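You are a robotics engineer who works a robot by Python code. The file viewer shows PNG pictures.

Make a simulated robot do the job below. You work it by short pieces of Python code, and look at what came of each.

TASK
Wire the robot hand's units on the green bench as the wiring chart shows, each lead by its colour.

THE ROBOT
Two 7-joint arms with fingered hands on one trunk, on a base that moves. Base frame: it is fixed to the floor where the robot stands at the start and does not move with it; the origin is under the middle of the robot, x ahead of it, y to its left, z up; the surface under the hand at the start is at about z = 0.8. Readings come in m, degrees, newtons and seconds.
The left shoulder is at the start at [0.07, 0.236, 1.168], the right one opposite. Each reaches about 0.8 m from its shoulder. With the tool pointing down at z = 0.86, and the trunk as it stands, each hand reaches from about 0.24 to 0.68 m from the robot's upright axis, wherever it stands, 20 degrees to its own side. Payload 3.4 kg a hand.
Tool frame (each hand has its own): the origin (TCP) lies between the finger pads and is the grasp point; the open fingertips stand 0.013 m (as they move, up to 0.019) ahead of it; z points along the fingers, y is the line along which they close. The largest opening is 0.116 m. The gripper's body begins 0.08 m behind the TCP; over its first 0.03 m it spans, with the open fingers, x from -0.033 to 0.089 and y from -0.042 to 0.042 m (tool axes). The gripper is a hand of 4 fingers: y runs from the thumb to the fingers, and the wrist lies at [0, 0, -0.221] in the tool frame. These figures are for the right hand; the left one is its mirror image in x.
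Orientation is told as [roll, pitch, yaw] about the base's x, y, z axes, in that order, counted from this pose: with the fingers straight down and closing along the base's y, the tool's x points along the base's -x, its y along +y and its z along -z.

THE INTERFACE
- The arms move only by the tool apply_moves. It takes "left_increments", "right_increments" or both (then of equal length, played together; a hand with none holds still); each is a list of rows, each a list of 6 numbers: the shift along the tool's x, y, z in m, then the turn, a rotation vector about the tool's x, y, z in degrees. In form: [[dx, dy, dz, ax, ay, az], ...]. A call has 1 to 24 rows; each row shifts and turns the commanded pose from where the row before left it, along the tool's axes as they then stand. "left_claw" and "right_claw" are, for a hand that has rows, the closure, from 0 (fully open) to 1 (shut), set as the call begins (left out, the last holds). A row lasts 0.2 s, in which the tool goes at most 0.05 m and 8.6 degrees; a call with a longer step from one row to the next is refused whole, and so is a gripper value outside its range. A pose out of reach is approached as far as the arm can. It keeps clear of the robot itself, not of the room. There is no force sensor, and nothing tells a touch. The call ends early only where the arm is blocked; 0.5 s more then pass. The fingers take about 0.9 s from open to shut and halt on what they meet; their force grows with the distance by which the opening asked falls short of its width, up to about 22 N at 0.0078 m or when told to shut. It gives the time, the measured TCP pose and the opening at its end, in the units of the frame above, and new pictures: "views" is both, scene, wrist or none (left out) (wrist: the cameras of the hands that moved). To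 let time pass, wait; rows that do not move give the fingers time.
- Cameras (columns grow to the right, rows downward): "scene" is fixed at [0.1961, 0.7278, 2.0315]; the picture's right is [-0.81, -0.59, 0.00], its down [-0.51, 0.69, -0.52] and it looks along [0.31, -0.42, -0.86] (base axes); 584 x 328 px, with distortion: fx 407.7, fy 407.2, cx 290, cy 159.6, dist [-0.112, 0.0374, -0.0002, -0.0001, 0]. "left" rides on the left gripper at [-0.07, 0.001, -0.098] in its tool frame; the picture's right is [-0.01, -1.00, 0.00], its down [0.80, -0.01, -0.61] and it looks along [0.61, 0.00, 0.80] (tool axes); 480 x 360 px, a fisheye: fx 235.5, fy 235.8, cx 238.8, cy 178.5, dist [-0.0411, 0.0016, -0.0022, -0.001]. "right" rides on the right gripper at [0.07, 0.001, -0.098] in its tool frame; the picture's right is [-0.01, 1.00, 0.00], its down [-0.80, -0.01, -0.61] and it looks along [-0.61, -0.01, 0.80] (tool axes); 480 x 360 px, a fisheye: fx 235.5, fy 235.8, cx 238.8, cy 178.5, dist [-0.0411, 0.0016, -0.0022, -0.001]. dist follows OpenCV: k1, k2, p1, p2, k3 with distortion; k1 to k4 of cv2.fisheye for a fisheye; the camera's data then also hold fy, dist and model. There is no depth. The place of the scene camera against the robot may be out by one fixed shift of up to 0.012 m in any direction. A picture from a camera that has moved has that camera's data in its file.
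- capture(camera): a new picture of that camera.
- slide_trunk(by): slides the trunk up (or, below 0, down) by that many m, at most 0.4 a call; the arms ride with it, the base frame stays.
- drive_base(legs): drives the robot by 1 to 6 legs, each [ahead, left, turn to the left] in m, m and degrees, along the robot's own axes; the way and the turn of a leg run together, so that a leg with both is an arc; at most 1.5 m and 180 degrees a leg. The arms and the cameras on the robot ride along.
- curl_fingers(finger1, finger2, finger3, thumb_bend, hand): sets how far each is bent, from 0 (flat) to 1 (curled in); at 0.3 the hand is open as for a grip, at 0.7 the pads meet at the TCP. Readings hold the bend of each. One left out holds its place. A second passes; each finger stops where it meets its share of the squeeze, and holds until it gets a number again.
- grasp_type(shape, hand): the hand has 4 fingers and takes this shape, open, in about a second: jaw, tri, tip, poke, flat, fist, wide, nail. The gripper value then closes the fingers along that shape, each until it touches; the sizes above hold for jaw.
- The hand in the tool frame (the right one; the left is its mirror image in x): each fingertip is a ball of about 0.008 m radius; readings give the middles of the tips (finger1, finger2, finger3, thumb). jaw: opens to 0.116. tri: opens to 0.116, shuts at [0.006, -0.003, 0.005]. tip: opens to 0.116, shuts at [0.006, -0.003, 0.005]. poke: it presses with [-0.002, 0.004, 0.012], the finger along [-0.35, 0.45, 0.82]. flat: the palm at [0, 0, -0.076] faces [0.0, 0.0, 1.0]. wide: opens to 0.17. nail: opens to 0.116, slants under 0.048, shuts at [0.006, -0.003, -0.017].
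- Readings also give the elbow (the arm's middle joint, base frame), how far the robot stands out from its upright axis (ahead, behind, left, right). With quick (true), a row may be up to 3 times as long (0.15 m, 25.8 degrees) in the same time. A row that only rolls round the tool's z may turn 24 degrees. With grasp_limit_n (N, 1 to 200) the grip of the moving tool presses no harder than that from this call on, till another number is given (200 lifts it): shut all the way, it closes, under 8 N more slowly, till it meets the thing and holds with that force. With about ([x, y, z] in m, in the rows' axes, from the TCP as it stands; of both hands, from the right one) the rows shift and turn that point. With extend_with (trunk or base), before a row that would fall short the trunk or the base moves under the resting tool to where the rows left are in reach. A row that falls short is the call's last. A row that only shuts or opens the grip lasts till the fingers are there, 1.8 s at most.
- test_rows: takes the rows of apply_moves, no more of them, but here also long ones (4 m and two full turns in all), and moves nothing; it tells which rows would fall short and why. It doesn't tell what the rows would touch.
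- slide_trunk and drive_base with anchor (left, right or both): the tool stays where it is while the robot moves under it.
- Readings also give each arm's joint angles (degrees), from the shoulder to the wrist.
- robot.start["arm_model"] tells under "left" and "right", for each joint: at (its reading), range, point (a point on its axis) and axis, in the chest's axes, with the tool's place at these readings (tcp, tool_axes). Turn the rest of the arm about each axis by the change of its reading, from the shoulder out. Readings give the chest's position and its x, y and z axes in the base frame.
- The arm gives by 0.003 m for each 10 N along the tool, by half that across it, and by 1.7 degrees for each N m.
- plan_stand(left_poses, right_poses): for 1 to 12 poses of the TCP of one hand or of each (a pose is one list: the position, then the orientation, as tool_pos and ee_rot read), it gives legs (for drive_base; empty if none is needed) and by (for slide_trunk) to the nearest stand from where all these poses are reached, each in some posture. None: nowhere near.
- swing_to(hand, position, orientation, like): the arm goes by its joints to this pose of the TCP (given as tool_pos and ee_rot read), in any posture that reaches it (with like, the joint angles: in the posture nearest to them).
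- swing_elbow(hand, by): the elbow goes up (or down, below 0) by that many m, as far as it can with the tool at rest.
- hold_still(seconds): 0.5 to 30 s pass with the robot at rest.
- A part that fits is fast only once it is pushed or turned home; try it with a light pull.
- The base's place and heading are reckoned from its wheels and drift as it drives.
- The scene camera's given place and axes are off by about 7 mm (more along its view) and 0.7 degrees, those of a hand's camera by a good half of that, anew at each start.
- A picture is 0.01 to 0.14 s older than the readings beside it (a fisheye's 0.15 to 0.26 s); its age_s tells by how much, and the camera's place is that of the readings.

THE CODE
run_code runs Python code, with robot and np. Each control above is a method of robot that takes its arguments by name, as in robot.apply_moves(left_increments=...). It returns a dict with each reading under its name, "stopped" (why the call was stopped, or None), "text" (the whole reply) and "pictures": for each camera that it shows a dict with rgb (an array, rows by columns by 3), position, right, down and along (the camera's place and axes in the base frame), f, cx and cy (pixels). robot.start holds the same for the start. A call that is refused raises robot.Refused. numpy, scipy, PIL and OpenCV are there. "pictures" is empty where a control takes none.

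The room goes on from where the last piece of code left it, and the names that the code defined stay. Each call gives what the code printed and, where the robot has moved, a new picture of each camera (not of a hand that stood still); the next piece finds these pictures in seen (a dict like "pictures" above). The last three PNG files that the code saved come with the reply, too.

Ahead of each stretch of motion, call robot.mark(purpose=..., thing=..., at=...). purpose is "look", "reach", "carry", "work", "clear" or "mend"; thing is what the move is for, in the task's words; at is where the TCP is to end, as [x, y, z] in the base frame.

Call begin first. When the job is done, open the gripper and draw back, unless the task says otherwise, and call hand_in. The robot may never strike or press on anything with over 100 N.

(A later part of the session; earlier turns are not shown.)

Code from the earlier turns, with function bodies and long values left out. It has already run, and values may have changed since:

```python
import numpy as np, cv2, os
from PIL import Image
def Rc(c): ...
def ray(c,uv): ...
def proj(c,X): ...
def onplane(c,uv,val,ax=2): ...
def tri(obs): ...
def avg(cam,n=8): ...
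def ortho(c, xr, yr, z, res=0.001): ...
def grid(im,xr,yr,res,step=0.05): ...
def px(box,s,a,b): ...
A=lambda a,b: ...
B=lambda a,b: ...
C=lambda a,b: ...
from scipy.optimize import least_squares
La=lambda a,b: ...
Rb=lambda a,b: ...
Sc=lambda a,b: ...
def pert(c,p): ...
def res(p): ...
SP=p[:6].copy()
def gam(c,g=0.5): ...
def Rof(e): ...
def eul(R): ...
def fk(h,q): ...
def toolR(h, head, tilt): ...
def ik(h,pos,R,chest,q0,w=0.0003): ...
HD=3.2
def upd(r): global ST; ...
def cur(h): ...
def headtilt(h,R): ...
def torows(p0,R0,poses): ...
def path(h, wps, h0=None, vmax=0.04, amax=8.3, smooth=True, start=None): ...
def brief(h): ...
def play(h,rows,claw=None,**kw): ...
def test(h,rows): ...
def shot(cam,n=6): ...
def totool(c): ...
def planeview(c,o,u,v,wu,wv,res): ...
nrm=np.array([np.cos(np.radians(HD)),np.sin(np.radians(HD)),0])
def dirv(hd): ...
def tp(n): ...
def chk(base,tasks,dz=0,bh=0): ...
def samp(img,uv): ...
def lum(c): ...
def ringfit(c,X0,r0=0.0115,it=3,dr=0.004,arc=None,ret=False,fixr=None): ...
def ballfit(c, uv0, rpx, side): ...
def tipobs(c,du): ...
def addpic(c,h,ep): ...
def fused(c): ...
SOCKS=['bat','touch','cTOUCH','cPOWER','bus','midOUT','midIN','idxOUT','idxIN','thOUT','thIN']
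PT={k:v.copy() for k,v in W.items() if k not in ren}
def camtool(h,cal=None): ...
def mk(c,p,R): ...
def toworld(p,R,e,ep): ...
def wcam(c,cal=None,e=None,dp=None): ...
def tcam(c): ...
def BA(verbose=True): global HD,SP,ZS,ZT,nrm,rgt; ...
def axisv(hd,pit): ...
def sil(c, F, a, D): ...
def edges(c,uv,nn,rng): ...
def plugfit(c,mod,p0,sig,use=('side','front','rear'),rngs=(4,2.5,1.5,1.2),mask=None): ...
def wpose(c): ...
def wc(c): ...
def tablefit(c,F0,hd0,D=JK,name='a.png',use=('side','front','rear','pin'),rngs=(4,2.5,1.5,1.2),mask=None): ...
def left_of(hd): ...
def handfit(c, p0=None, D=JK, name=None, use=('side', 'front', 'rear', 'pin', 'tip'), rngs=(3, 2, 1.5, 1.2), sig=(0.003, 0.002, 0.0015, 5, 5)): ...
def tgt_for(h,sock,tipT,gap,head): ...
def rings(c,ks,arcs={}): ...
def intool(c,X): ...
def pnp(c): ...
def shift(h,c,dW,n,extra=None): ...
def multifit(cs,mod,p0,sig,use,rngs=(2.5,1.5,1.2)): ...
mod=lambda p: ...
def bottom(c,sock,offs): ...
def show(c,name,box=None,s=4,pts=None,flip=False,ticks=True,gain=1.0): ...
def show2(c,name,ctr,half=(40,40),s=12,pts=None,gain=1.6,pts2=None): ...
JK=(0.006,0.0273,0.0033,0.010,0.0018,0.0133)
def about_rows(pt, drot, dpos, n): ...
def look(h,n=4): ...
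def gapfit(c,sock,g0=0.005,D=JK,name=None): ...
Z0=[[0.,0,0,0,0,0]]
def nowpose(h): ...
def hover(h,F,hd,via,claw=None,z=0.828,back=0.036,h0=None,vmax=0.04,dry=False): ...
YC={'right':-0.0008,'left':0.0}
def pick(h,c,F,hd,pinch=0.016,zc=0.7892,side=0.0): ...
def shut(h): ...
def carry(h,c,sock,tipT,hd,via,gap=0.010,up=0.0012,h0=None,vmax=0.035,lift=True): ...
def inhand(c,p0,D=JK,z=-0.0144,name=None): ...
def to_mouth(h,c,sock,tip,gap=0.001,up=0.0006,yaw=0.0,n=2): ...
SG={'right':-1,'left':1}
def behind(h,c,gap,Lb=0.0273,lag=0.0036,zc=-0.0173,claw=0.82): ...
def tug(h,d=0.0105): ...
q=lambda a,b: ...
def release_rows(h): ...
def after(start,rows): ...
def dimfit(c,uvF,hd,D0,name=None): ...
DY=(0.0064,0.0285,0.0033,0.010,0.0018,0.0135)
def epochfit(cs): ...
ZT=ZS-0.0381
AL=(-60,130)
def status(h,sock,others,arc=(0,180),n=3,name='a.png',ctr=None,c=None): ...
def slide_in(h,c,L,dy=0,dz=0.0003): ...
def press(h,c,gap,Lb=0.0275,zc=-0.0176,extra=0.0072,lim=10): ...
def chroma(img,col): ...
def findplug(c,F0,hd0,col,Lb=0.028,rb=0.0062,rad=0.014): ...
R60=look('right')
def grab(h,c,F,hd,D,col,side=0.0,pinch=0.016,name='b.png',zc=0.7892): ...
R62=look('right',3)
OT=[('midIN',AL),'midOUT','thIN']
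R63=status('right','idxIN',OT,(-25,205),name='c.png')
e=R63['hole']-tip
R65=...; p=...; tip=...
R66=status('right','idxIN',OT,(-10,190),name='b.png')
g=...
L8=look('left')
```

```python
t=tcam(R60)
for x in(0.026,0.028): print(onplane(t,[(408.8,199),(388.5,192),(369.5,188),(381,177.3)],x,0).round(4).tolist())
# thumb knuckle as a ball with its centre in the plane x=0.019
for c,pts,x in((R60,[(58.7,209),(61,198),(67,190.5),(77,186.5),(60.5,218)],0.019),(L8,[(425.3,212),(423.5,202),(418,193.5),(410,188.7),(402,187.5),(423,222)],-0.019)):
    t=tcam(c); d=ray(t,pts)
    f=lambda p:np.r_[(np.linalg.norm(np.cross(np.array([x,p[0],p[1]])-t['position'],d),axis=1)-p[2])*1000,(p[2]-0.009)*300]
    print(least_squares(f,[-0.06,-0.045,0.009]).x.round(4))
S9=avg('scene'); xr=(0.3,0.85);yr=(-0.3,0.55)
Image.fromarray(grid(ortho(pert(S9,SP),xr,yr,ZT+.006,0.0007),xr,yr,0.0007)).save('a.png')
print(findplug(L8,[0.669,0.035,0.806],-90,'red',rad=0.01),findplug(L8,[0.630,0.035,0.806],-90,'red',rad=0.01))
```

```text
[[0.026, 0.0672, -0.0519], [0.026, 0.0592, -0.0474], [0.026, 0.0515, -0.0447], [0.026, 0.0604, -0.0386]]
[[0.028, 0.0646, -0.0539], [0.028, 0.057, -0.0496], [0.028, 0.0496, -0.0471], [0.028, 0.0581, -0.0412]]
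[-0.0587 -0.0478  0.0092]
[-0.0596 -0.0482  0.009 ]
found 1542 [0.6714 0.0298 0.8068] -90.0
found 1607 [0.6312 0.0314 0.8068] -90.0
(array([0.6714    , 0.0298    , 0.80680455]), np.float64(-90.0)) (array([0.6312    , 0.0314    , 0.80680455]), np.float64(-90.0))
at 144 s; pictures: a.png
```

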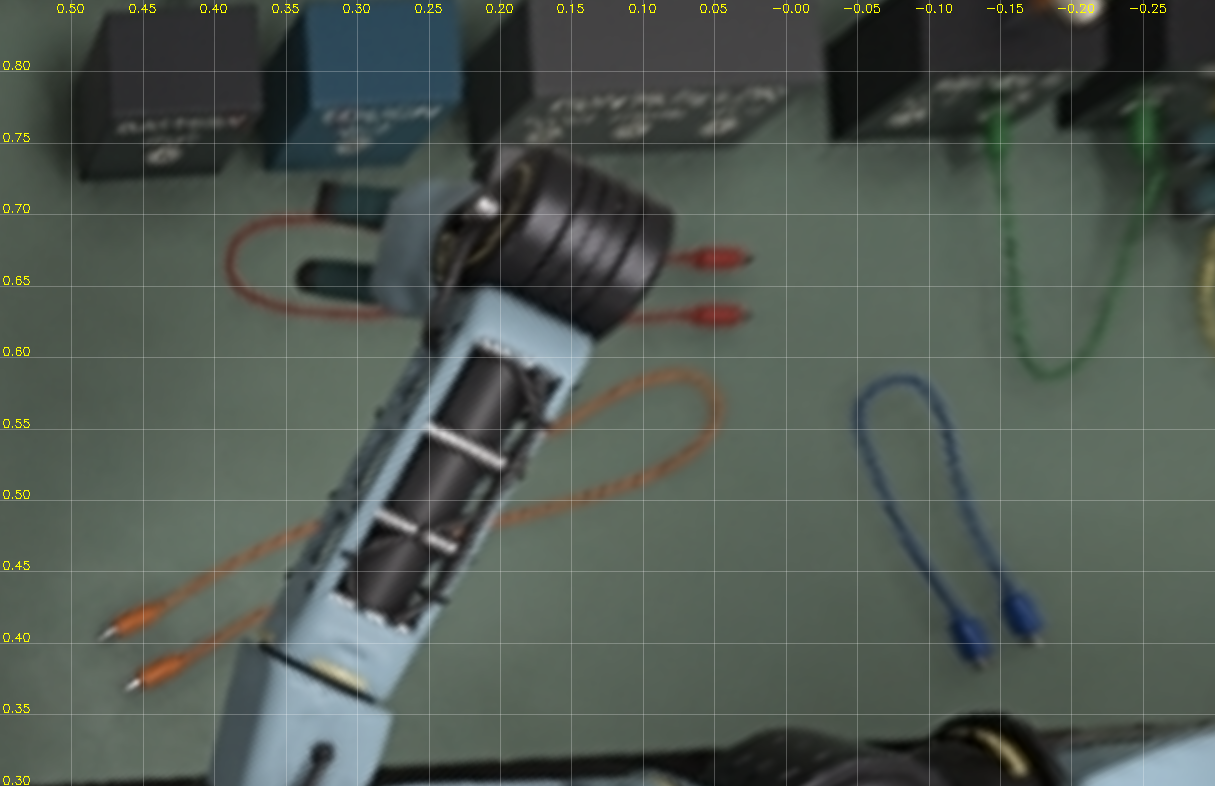

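```python
def both(rl,rr,**kw):
    n=max(len(rl),len(rr)); rl=rl+Z0*(n-len(rl)); rr=rr+Z0*(n-len(rr)); assert n<=24
    r=upd(robot.apply_moves(left_increments=rl,right_increments=rr,**kw)); brief('left');brief('right'); return r
rr=release_rows('right'); rr+=path('right',[([0.66,-0.30,0.92],15,0),([0.58,-0.36,0.96],70,0)],start=after(nowpose('right'),rr),vmax=0.03)
F=np.array([0.670,0.0315,0.806])
rl,tg=hover('left',F-[0.004,0,0],-90,[([0.62,0.16,0.97],-65,5)],z=0.828,vmax=0.032); test('right',rr)
robot.mark(purpose="reach",thing="red lead's first plug (left hand); right hand draws clear of the yellow plug",at=list(tg))
r=both(rl,rr,right_claw=0.78,left_claw=0.78)
L9=look('left'); w=wc(L9)
show(L9,'a.png',(0,60,480,320),3,flip=True,gain=1.4,pts=proj(w,[PT[k] for k in SOCKS[3:]]))
F,hd=findplug(L9,F,-90,'red')
show2(L9,'b.png',proj(w,F-0.012*dirv(hd))[0],(40,45),10,gain=1.5,pts=proj(w,F))
```

```text
14 rows
every row is in reach
left fingertips at the last pose, as now bent (base frame): [[0.647, 0.083, 0.845], [0.647, 0.045, 0.845], [0.689, 0.045, 0.845], [0.689, 0.083, 0.846]]
every row is in reach
right fingertips at the last pose, as now bent (base frame): [[0.563, -0.379, 0.974], [0.577, -0.343, 0.977], [0.593, -0.349, 0.977], [0.576, -0.383, 0.975]]
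left pos [0.669  0.0651 0.829 ] head/tilt [-90.3  -0.2] rot [0.1, -0.2, 89.7] w 0.0259 q [83.8, 28.2, -102.8, 86.6, 85.2, -74.1, -120.5] elbow [0.4946, 0.3045, 1.1344] t 148.2 stopped None
right pos [ 0.5771 -0.3631  0.959 ] head/tilt [69.4  0.3] rot [-0.2, -0.3, 69.4] w 0.0255 q [53.0, 75.1, -47.4, 118.6, -95.0, 99.6, 60.2] elbow [0.3257, -0.5294, 1.1311] t 148.2 stopped None
found 2245 [0.6691 0.0315 0.8068] -92.0
at 148 s; pictures: scene, right, left, a.png, b.png
```

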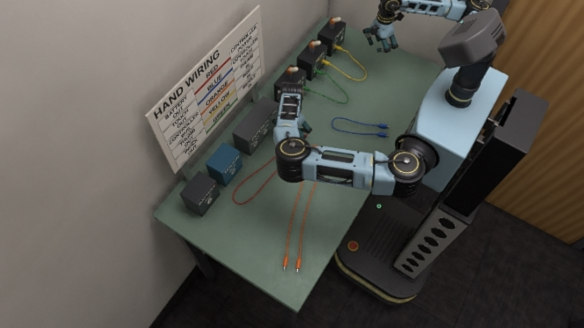

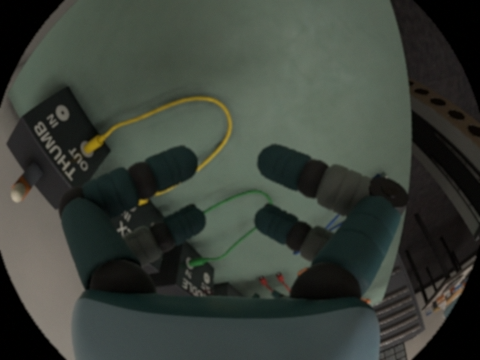

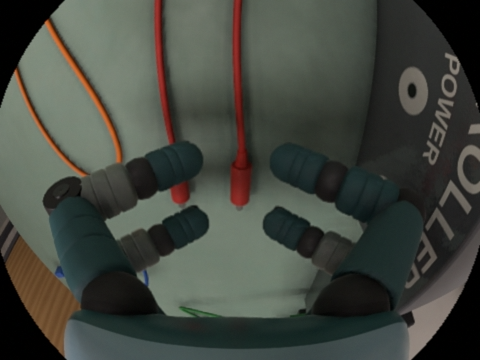

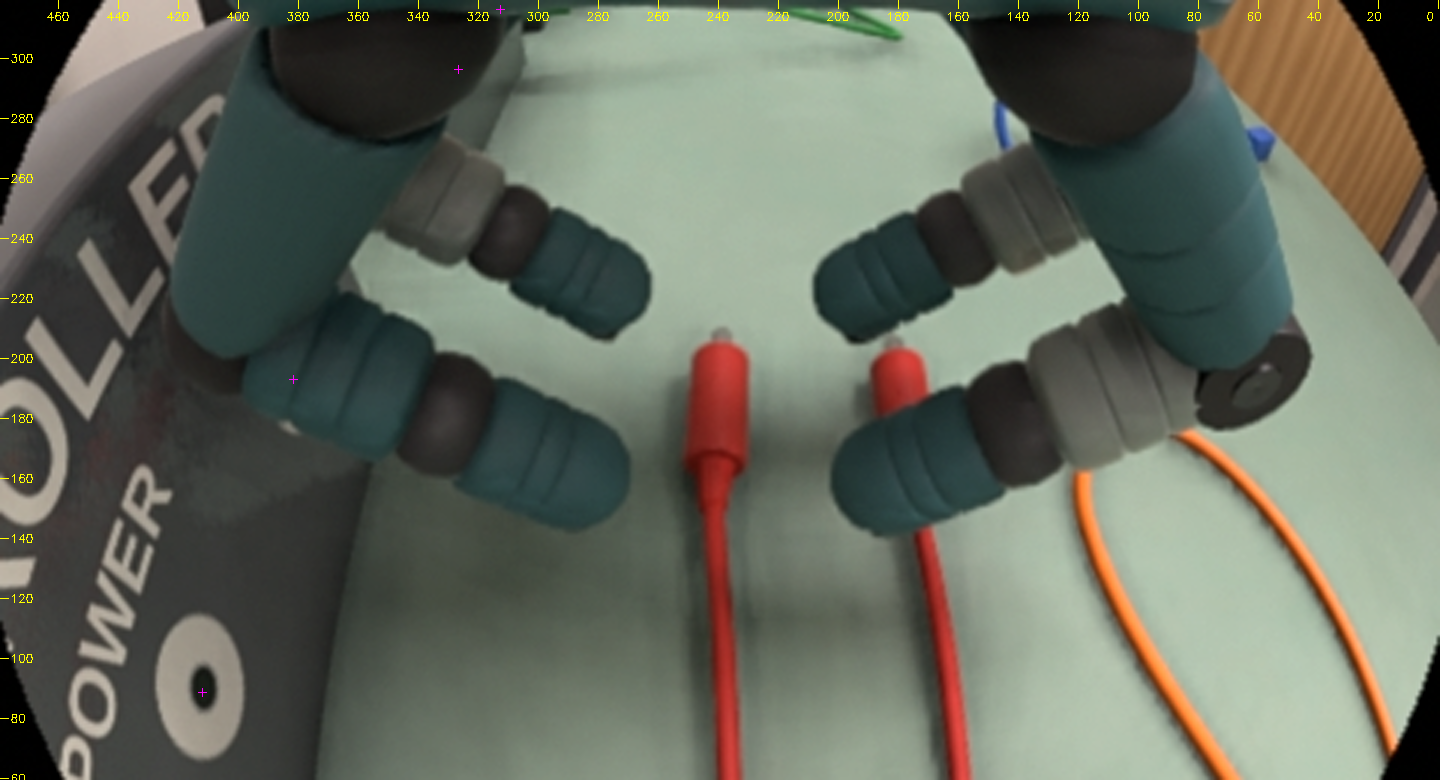

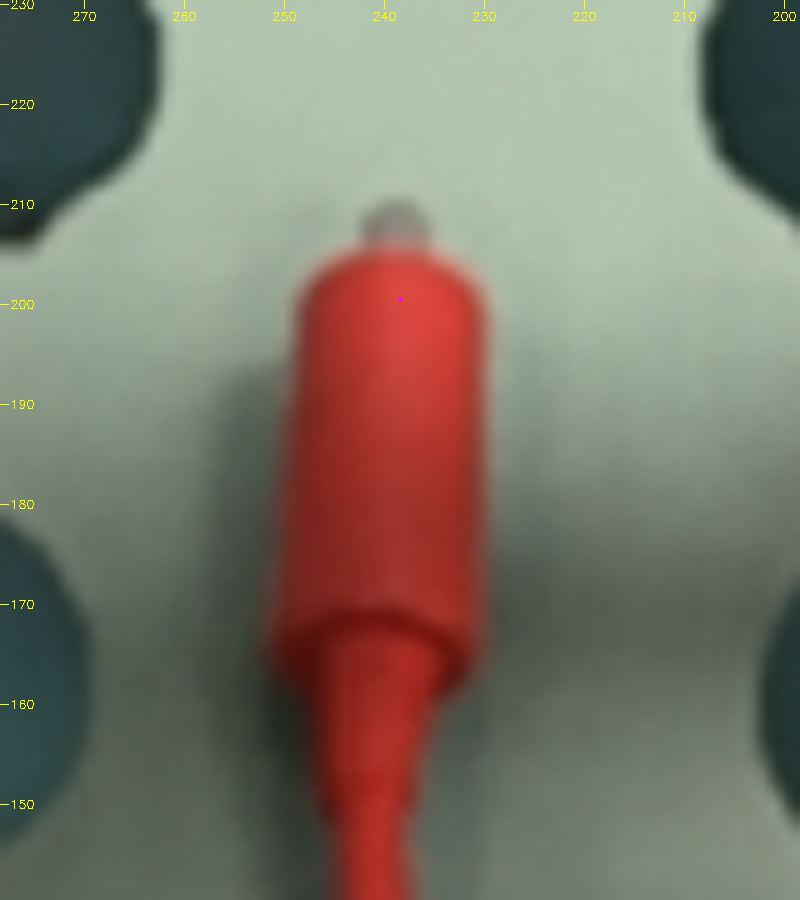

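```python
import inspect
print(YC,SG,F,hd,JK,DY)
show(L9,'a.png',s=2)
show2(L9,'b.png',(238,215),(45,55),9)
```

```text
{'right': -0.0008, 'left': 0.0} {'right': -1, 'left': 1} [0.66911165 0.03152249 0.80680455] -92.0 (0.006, 0.0273, 0.0033, 0.01, 0.0018, 0.0133) (0.0064, 0.0285, 0.0033, 0.01, 0.0018, 0.0135)
at 148 s; pictures: a.png, b.png
```

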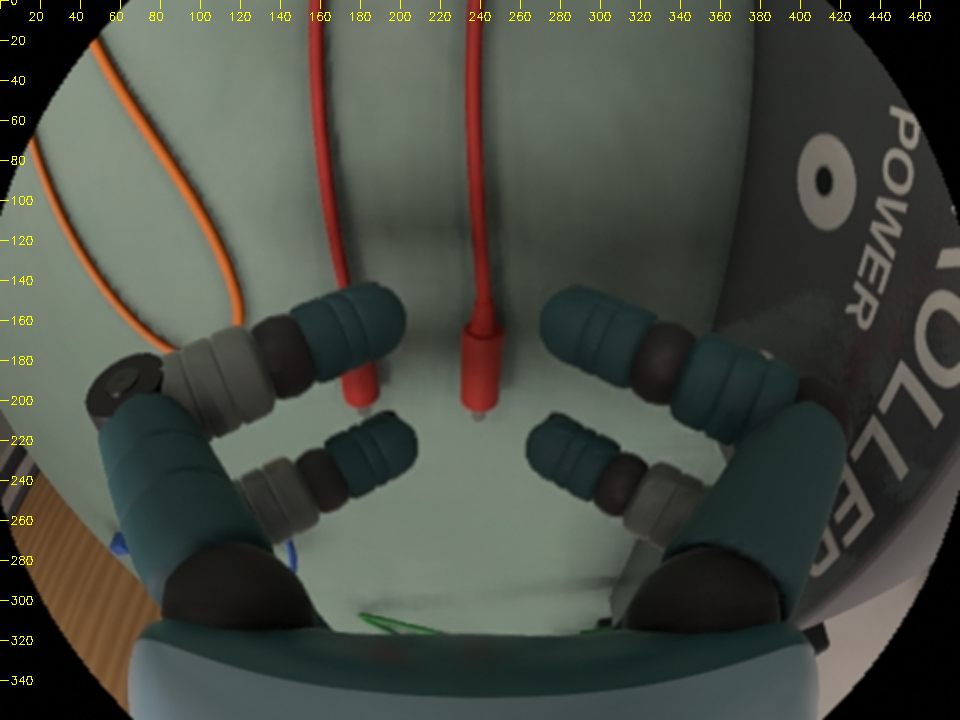

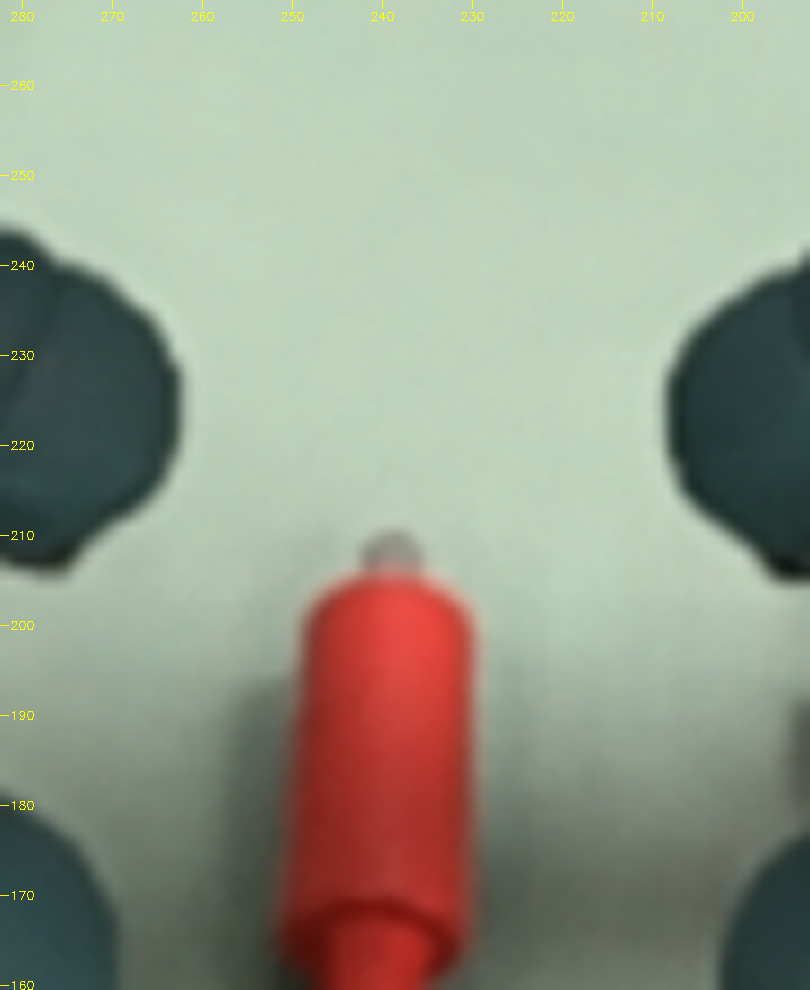

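```python
F,hd,DR=dimfit(L9,(239.5,205.5),-90.5,(0.0062,0.0285,0.0033,0.01,0.00275,0.010),'a.png')
print(F,hd,DR,(intool(L9,F)*1000).round(1))
t=tcam(L9); print(L9['tips'], proj(t,L9['tips']).round(1))
print(wpose(L9))
```

```text
dimfit [ 6.69600e-01  3.29000e-02 -9.11886e+01  6.20000e-03  2.79000e-02
  9.70000e-03] [1.00e-04 2.00e-04 3.82e-01 1.00e-04 2.00e-04 4.00e-04]
[0.6696283  0.03293929 0.80678061] -91.18863086264463 (np.float64(0.006176063689724474), np.float64(0.027900446992053986), 0.0033, 0.01, 0.00275, np.float64(0.009669382516710038)) [36.3 -2.2 21.3]
[[-0.019   0.021  -0.0174]
 [ 0.019   0.0208 -0.0176]
 [ 0.0189 -0.021  -0.0168]
 [-0.0193 -0.0206 -0.0181]] [[182.9 159.9]
 [193.7 224.9]
 [277.6 224.5]
 [288.8 161.4]]
(array([0.66749005, 0.06918578, 0.82820244]), array([[-1.04060608e-04, -9.99997211e-01, -2.35965480e-03],
       [-9.99994701e-01,  9.63819762e-05,  3.25401390e-03],
       [-3.25377739e-03,  2.35998091e-03, -9.99991922e-01]]))
at 148 s; pictures: a.png
```

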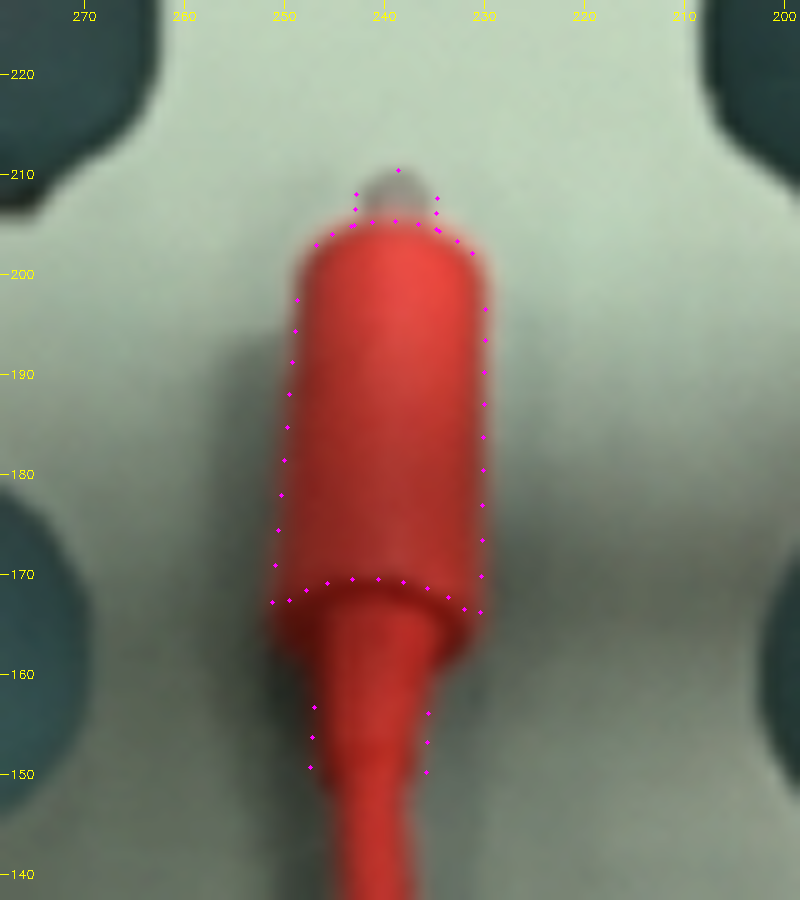

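```python
YC['left']=0.0001
DR=(0.0062,0.0279,0.0030,0.010,0.0023,0.0100)
h='left'
tipT=np.array([0.035+0.010,0,-0.0146])
tg=tgt_for(h,'bat',tipT,-0.010,HD); print(tg)
VIA=[(np.array([0.655,0.075,0.88]),-85,0),(np.array([0.62,0.20,0.98]),-55,0),(np.array([0.605,0.36,0.96]),-20,0),(np.array([0.60,0.44,0.87]),HD,0)]
rows=path(h,VIA+[(tg-0.04*nrm,HD,0),(tg,HD,0)],start=wpose(L9),vmax=0.045,h0=-90)
print(len(rows)); print(robot.test_rows(left_increments=rows[:24])['text'])
S=pert(avg('scene',4),SP); show(S,'a.png',s=2)
```

```text
[0.69318783 0.44325575 0.82411487]
14
every row is in reach
left fingertips at the last pose, as now bent (base frame): [[0.678, 0.417, 0.84], [0.716, 0.418, 0.84], [0.714, 0.46, 0.84], [0.676, 0.459, 0.841]]
at 148 s; pictures: scene, a.png
```

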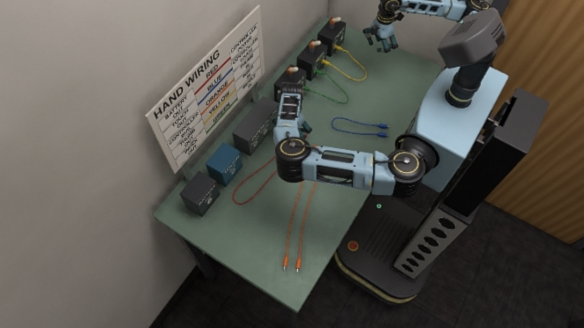

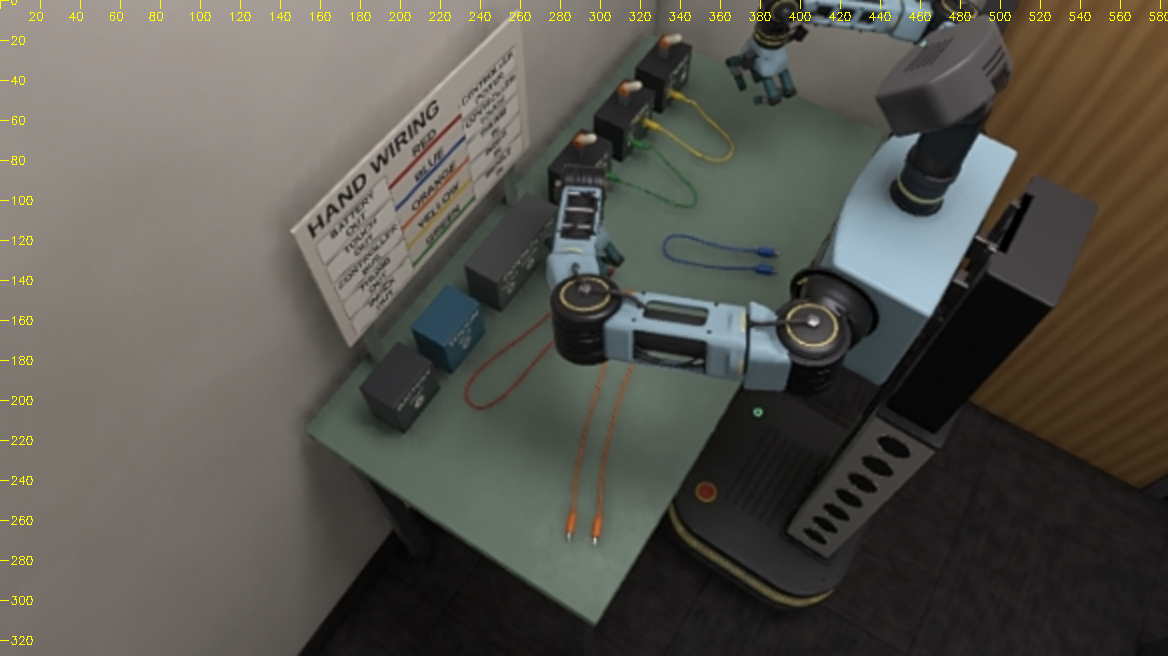

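```python
robot.mark(purpose='reach',thing="red lead's first plug",at=[0.671,0.064,0.79])
d=pick('left',L9,F,hd,pinch=0.016,zc=0.7895)
F1,hd1=findplug(d,F,hd,'red' if 'red' in inspect.getsource(chroma) else 'r',Lb=DR[1],rb=DR[0],rad=0.008)
F1,hd1=tablefit(d,F1,hd1,D=DR,name='a.png'); it=intool(d,F1); print('before shut',(it*1000).round(1))
L10=d
```

```text
left pos [0.6711 0.0637 0.7914] head/tilt [-91.7   0.3] rot [-0.1, 0.3, 88.3] w 0.0266 q [81.4, 25.8, -105.7, 82.3, 84.5, -69.4, -122.8] elbow [0.4977, 0.293, 1.1216] t 149.6 stopped None
down [[-0.0193, 0.021, -0.0175], [0.019, 0.0208, -0.0176], [0.0189, -0.021, -0.0168], [-0.0193, -0.0206, -0.0181]] [0.6695 0.0674 0.7918]
found 2088 [0.668  0.0294 0.8068] -91.18863086264463
plug [ 6.68400e-01  3.43000e-02 -9.13322e+01] [1.000e-04 1.000e-04 2.837e-01]
before shut [ 33.1   0.2 -14.8]
at 150 s; pictures: scene, left, a.png
```

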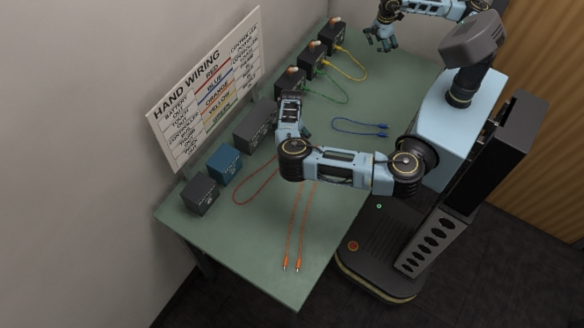

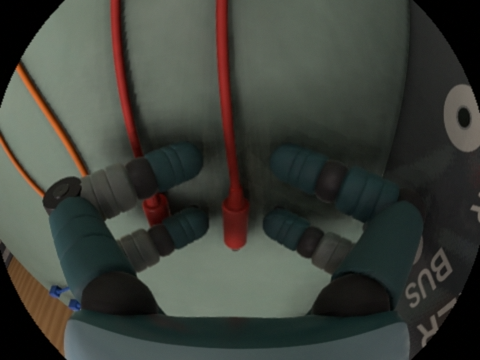

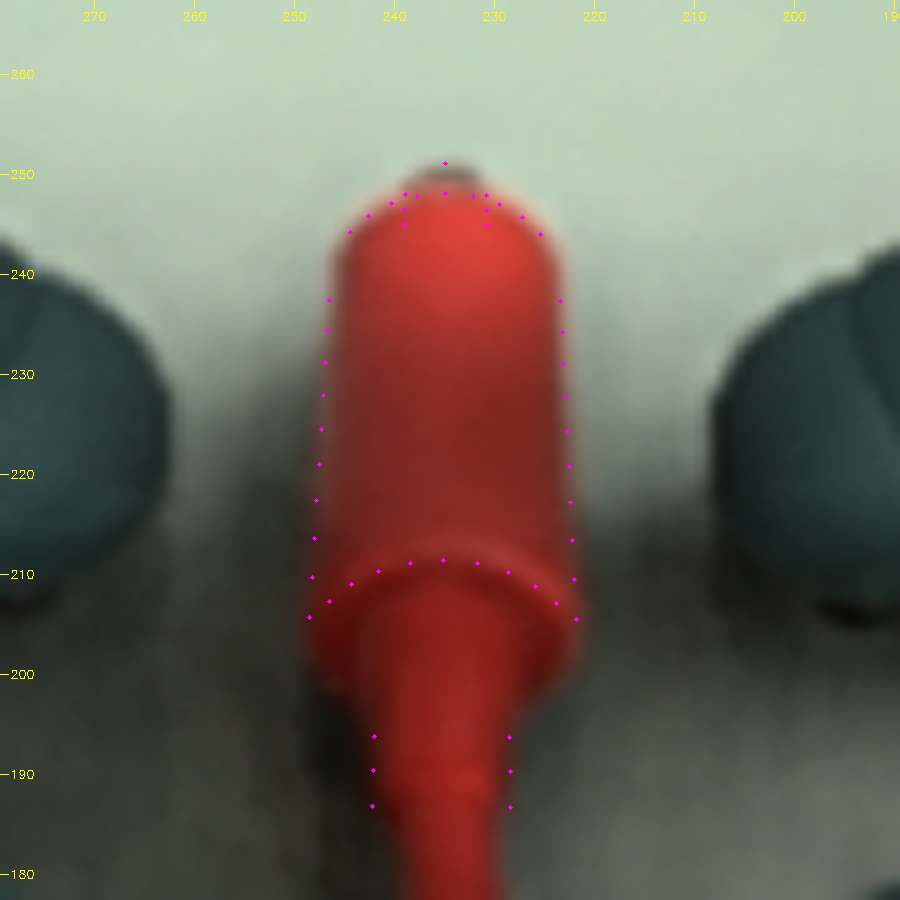

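```python
play('left',[[-0.0012,0,0.0025,0,0,0]]+Z0)
d=look('left'); print(d['tips'].tolist(),wpose(d)[0].round(4))
F1,hd1=tablefit(d,F1,hd1,D=DR,name='a.png'); it=intool(d,F1); print('before shut',(it*1000).round(1))
L11=d
```

```text
left pos [0.6714 0.0637 0.7911] head/tilt [-91.7   0.2] rot [-0.2, 0.2, 88.3] w 0.0262 q [81.3, 25.8, -105.6, 82.1, 84.4, -69.4, -122.9] elbow [0.4977, 0.293, 1.1216] t 150.6 stopped None
[[-0.0193, 0.021, -0.0175], [0.0187, 0.0207, -0.0177], [0.0196, -0.0199, -0.0182], [-0.0193, -0.0206, -0.0181]] [0.6698 0.0674 0.7916]
plug [ 6.68500e-01  3.41000e-02 -9.14565e+01] [1.000e-04 1.000e-04 2.755e-01]
before shut [ 33.3   0.4 -15.1]
at 151 s; pictures: scene, a.png
```

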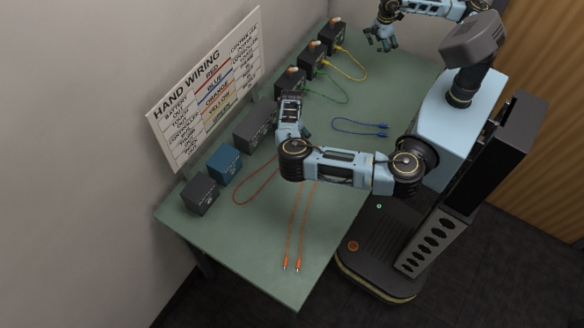

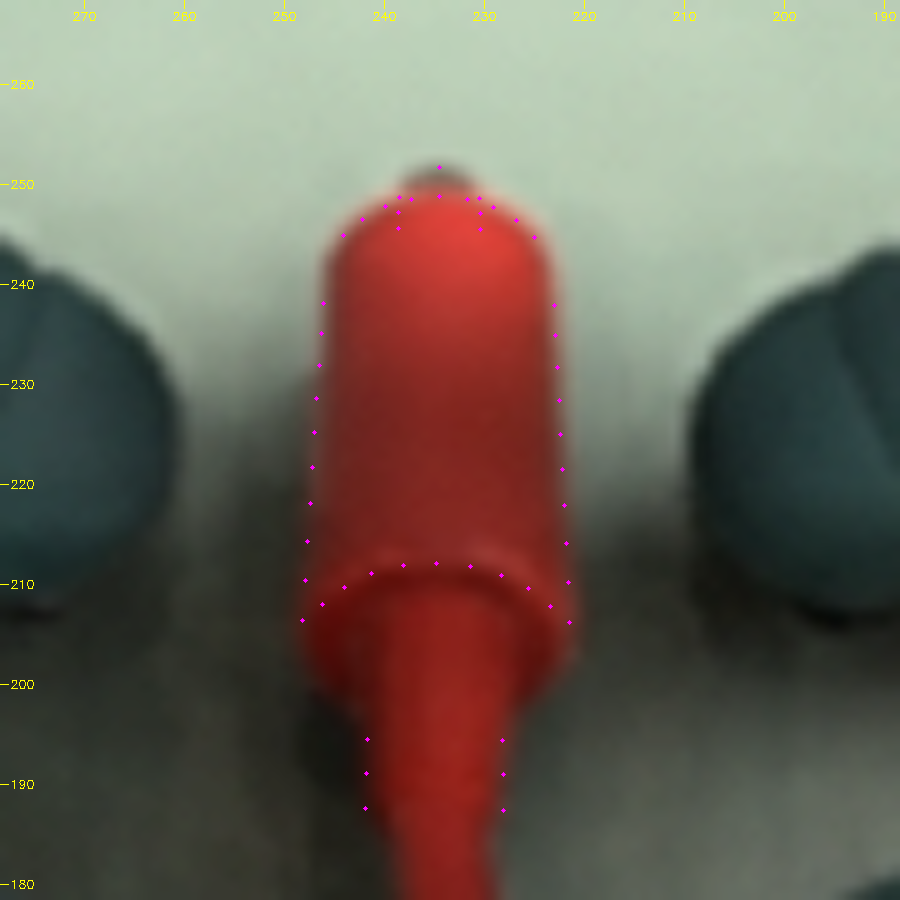

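```python
h='left'
robot.mark(purpose='carry',thing="red lead's first plug to BATTERY OUT",at=[0.674,0.442,0.825])
play(h,[[0,0,-0.003,0,0,0]]+Z0*3,claw=1.0,grasp_limit_n=5)
d=look(h,2); print('shut',d['tips'].tolist(),wpose(d)[0].round(4))
F2,hd2=tablefit(d,F1,hd1,D=DR,name='b.png',use=('side','front')); it=intool(d,F2)
yaw=(hd2-headtilt(h,wpose(d)[1])[0]+180)%360-180; print('held',(it*1000).round(1),'yaw',round(yaw,1))
assert 0.028<it[0]<0.040 and abs(it[1])<0.003 and abs(d['tips'][1,1]-d['tips'][2,1])>0.022
tipT=np.array([it[0]+DR[5],it[1],-0.0146])
VIA=[(np.array([0.652,0.085,0.89]),-80,0),(np.array([0.62,0.21,0.955]),-50,0),(np.array([0.61,0.36,0.935]),-18,0),(np.array([0.615,0.435,0.86]),HD,0)]
rows,tg=carry(h,d,'bat',tipT,HD,VIA,gap=0.011,vmax=0.047,h0=-90)
play(h,rows)
c=status(h,'bat',['touch'],n=2,name='a.png'); L12=c
p,tip=inhand(c,[it[0],it[1],0],D=DR,z=-0.0148,name='b.png'); print('err',((c['hole']-tip)*1000).round(1))
```

```text
left pos [0.6712 0.0642 0.7915] head/tilt [-91.7   0.2] rot [-0.2, 0.2, 88.3] w 0.0025 q [81.4, 26.0, -105.6, 82.5, 84.3, -69.5, -122.8] elbow [0.4988, 0.2941, 1.1187] t 152.1 stopped None
shut [[-0.0194, 0.0089, -0.0168], [0.0186, 0.013, -0.0178], [0.019, -0.0124, -0.0187], [-0.0193, -0.0068, -0.0168]] [0.6696 0.0678 0.792 ]
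plug [ 6.68000e-01  3.44000e-02 -9.37615e+01] [1.00e-04 2.00e-04 4.75e-01]
held [ 33.5   0.8 -14.7] yaw -2.4
19 rows
every row is in reach
left fingertips at the last pose, as now bent (base frame): [[0.658, 0.43, 0.842], [0.696, 0.427, 0.843], [0.695, 0.452, 0.843], [0.658, 0.446, 0.842]]
left pos [0.6768 0.4392 0.8261] head/tilt [2.9 0. ] rot [-0.2, 0.0, -177.1] w 0.0024 q [85.3, 64.3, -106.4, 69.5, 95.4, -69.9, -82.4] elbow [0.3849, 0.4335, 1.1481] t 157.2 stopped None
  bat [232.5 258.4] 11.18 [ 0.  -0.4  0.2] 0.08 63
  touch [ 65.7 239.7] 11.23 [ 0.  -0.6 -0.4] 0.09 59
pnp [-0.   0.3 -0. ] [-0.07 -0.    0.05] 0.7
tips [[-19.4, 8.9, -16.8], [19.2, 12.3, -18.1], [18.9, -11.8, -18.3], [-19.3, -6.8, -16.8]] hole [ 55.7   1.7 -12.7]
in hand [ 33.4   0.9 -14.8] [2. 0.] sd [0.3 0.2 0. ] [0.5 0. ] tip [ 43.4   1.2 -14.8]
err [12.3  0.5  2.1]
at 158 s; pictures: scene, left, a.png, b.png
```

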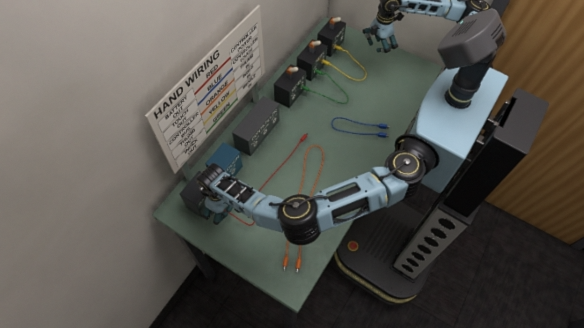

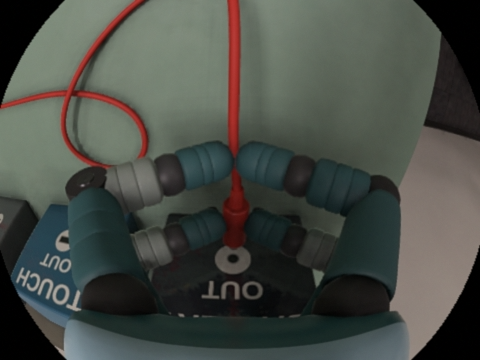

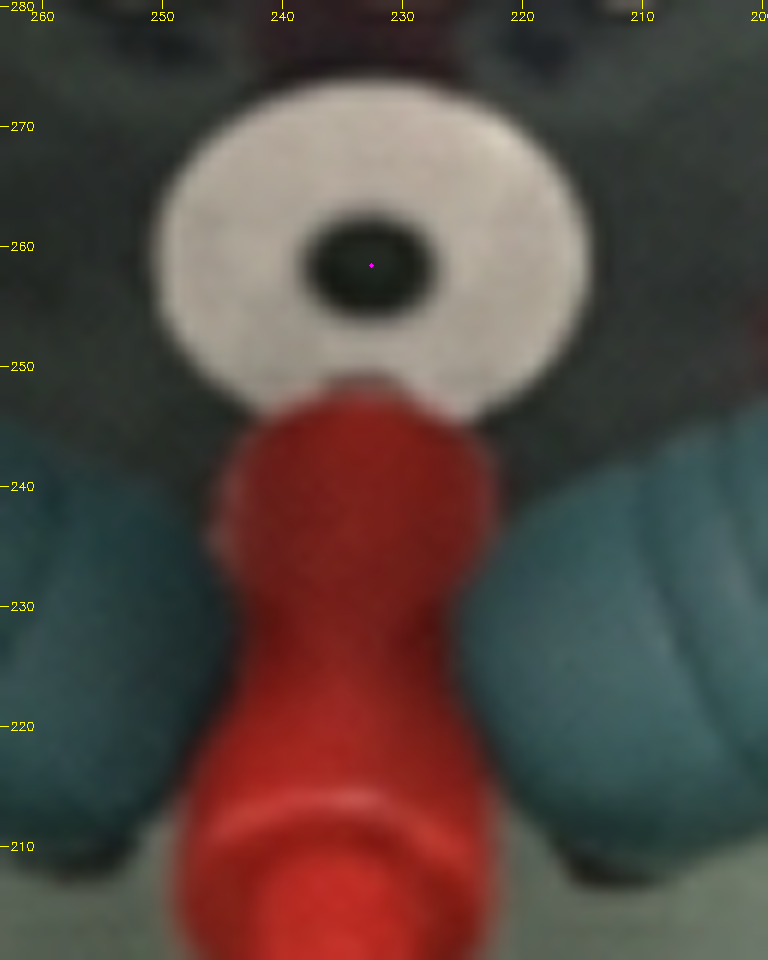

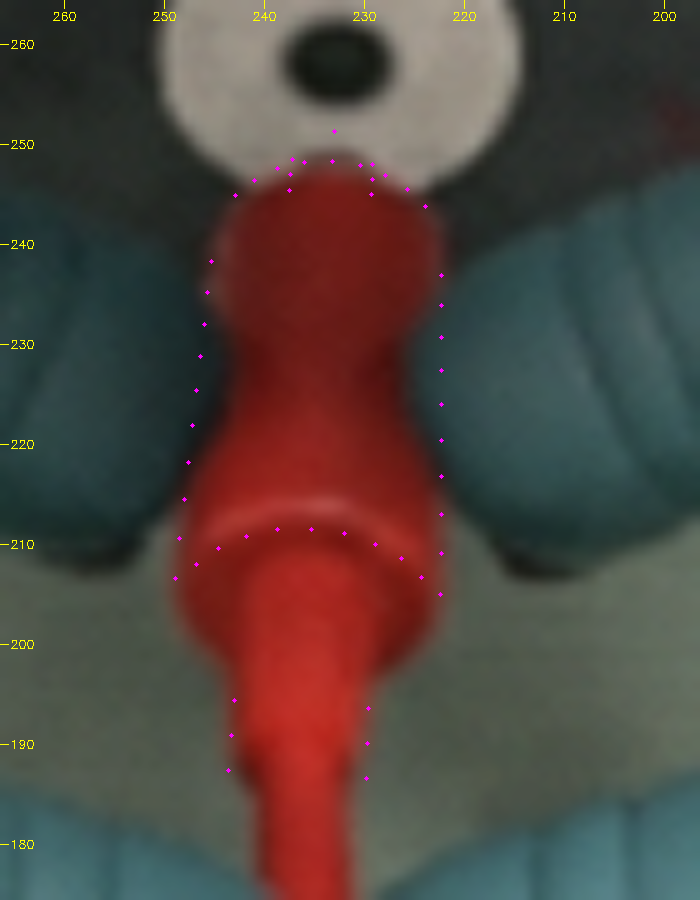

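```python
robot.mark(purpose='work',thing="red plug into BATTERY OUT",at=[0.694,0.44,0.826])
tip=np.array([0.0434,0.0012,-0.0134])
play(h,to_mouth(h,c,'bat',tip,gap=0.0012,up=0.0006,yaw=0))
c=look(h,1); rings(c,['bat','touch'],{'bat':(10,170)}); pnp(c); c['hole']=intool(c,PT['bat']); e=c['hole']-tip; print('err',(e*1000).round(1),(c['tips']*1000).round(1).tolist())
show2(c,'a.png',(233,232),(32,40),12,gain=2.0,pts=[c['obs']['bat']]); L13=c
if abs(e[1])<0.0011 and -0.0006<e[2]<0.0018 and -0.001<e[0]<0.004:
    slide_in(h,c,e[0]+0.0075,dy=float(e[1]),dz=0.0002)
    c=look(h,2); rings(c,['bat','touch'],{'bat':(20,160)}); pnp(c); c['hole']=intool(c,PT['bat']); print('hole',(c['hole']*1000).round(1),(c['tips']*1000).round(1).tolist())
    g=gapfit(c,'bat',0.005,DR,'b.png'); L14=c
```

```text
to mouth [11.1  0.5  0.1]
left pos [0.6881 0.4394 0.8267] head/tilt [ 2.9 -0. ] rot [-0.1, 0.0, -177.1] w 0.0023 q [84.7, 61.5, -105.7, 65.1, 96.4, -70.4, -84.0] elbow [0.3982, 0.4267, 1.1473] t 158.9 stopped None
  bat [232.6 247.7] 11.1 [ 0.  -0.8  1.3] 0.02 42
  touch [ 59.2 229.8] 11.02 [ 0.  -0.5  1. ] 0.13 76
pnp [-0.4  0.7 -0.9] [-0.02  0.02  0.04] 1.7
err [0.8 0.4 0.8] [[-19.4, 8.9, -16.8], [19.2, 12.3, -18.1], [18.9, -11.8, -18.3], [-19.3, -6.8, -16.8]]
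left pos [0.6939 0.44   0.8245] head/tilt [2.9 0.1] rot [-0.2, 0.1, -177.1] w 0.002 q [83.9, 59.5, -105.2, 61.9, 97.0, -70.5, -85.3] elbow [0.4056, 0.4219, 1.1473] t 159.9 stopped None
  bat [231.8 242.2] 11.21 [ 0.  -0.9 -0.1] 0.01 32
  touch [ 55. 225.] 11.12 [ 0.  -0.9 -0.3] 0.09 84
pnp [-0.   0.8  0.1] [-0.02 -0.    0.02] 0.7
hole [ 38.1   2.  -13.3] [[-19.1, 7.8, -17.8], [19.2, 12.3, -18.1], [19.2, -10.9, -19.2], [-18.6, -6.8, -18.3]]
gap mm 4.4 yaw [0.1]
at 160 s; pictures: scene, left, a.png, b.png
```

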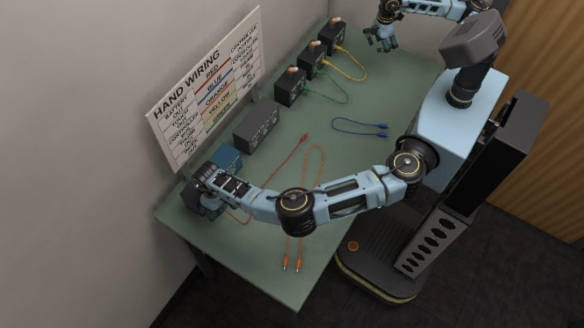

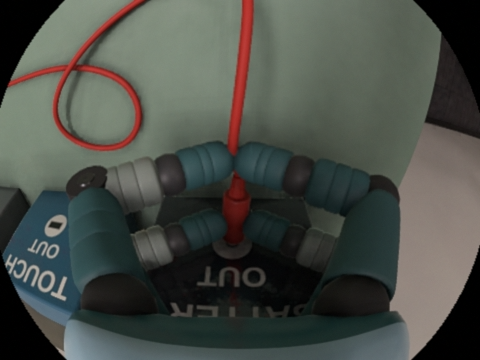

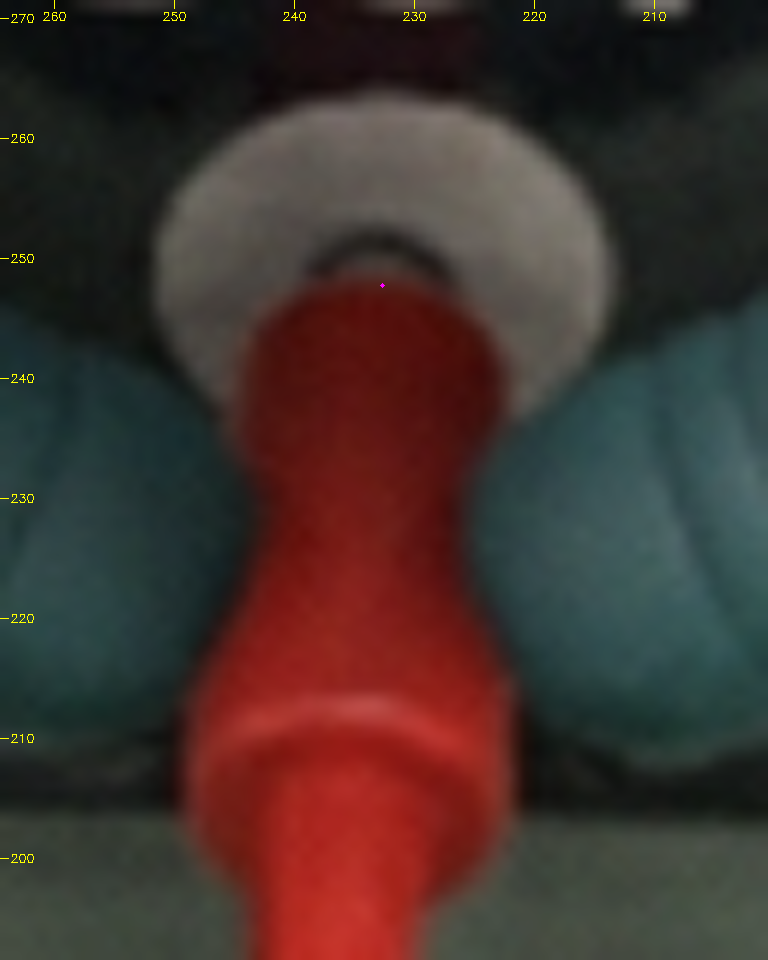

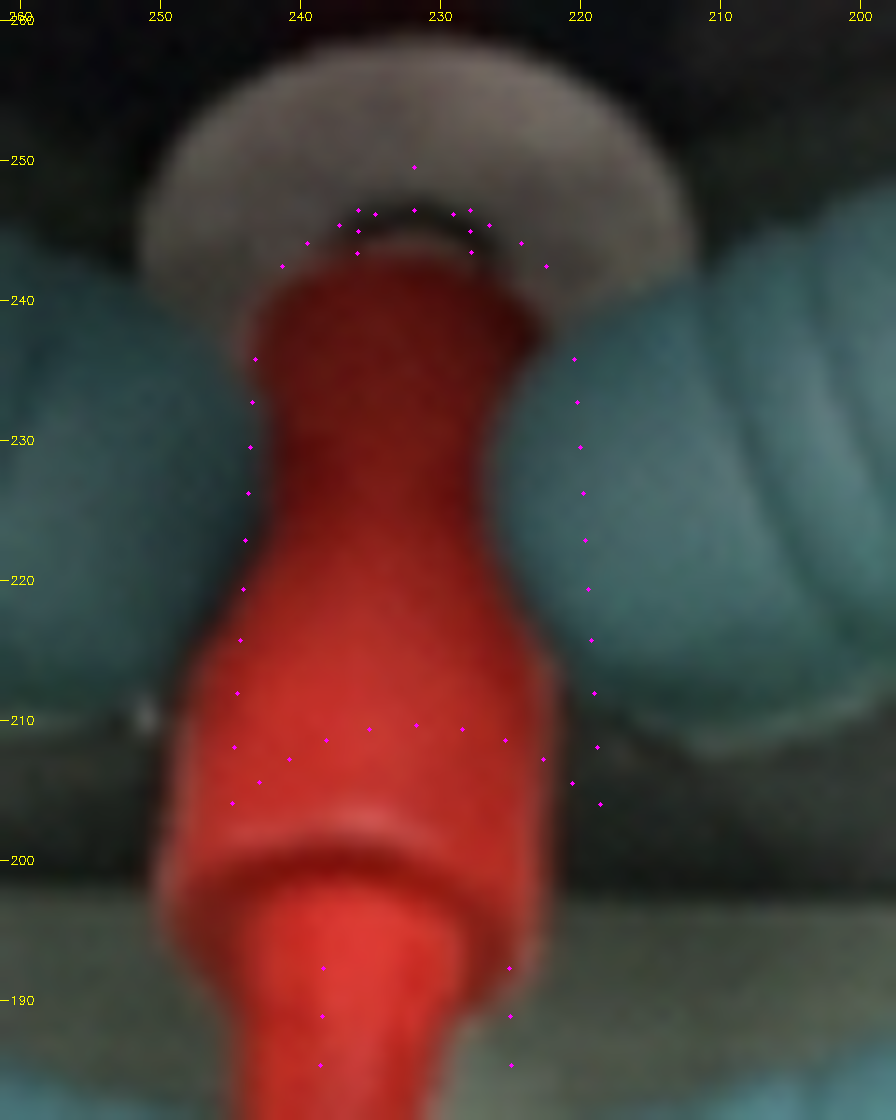

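```python
for cc,p0,nm in [(L12,[0.0334,0.001,-0.0146,2,-2],'a.png'),(L13,[0.0334,0.001,-0.0146,2,-2],'b.png'),(L14,[0.029,0.0015,-0.013,4,3],'c.png')]:
    print('hole',(cc['hole']*1000).round(1))
    p,F_,a_,im=handfit(cc,p0,D=DR,name=nm,use=('side','front','rear'),rngs=(2.5,1.5,1.2))
```

```text
hole [ 55.7   1.7 -12.7]
in hand [ 34.3   1.  -14.1] [ 2.3 -0.3] sd [1.1 0.2 0.7] [0.4 0.8] tip [ 44.3   1.4 -14. ]
hole [ 44.2   1.6 -12.6]
in hand [ 32.1   1.  -15.3] [ 2.  -0.8] sd [1.1 0.2 0.8] [0.5 0.7] tip [ 42.1   1.3 -15.2]
hole [ 38.1   2.  -13.3]
in hand [ 28.5   1.5 -15.3] [4.1 3.6] sd [1.  0.2 0.7] [0.5 0.7] tip [ 38.5   2.2 -15.9]
at 160 s; pictures: a.png, b.png, c.png
```

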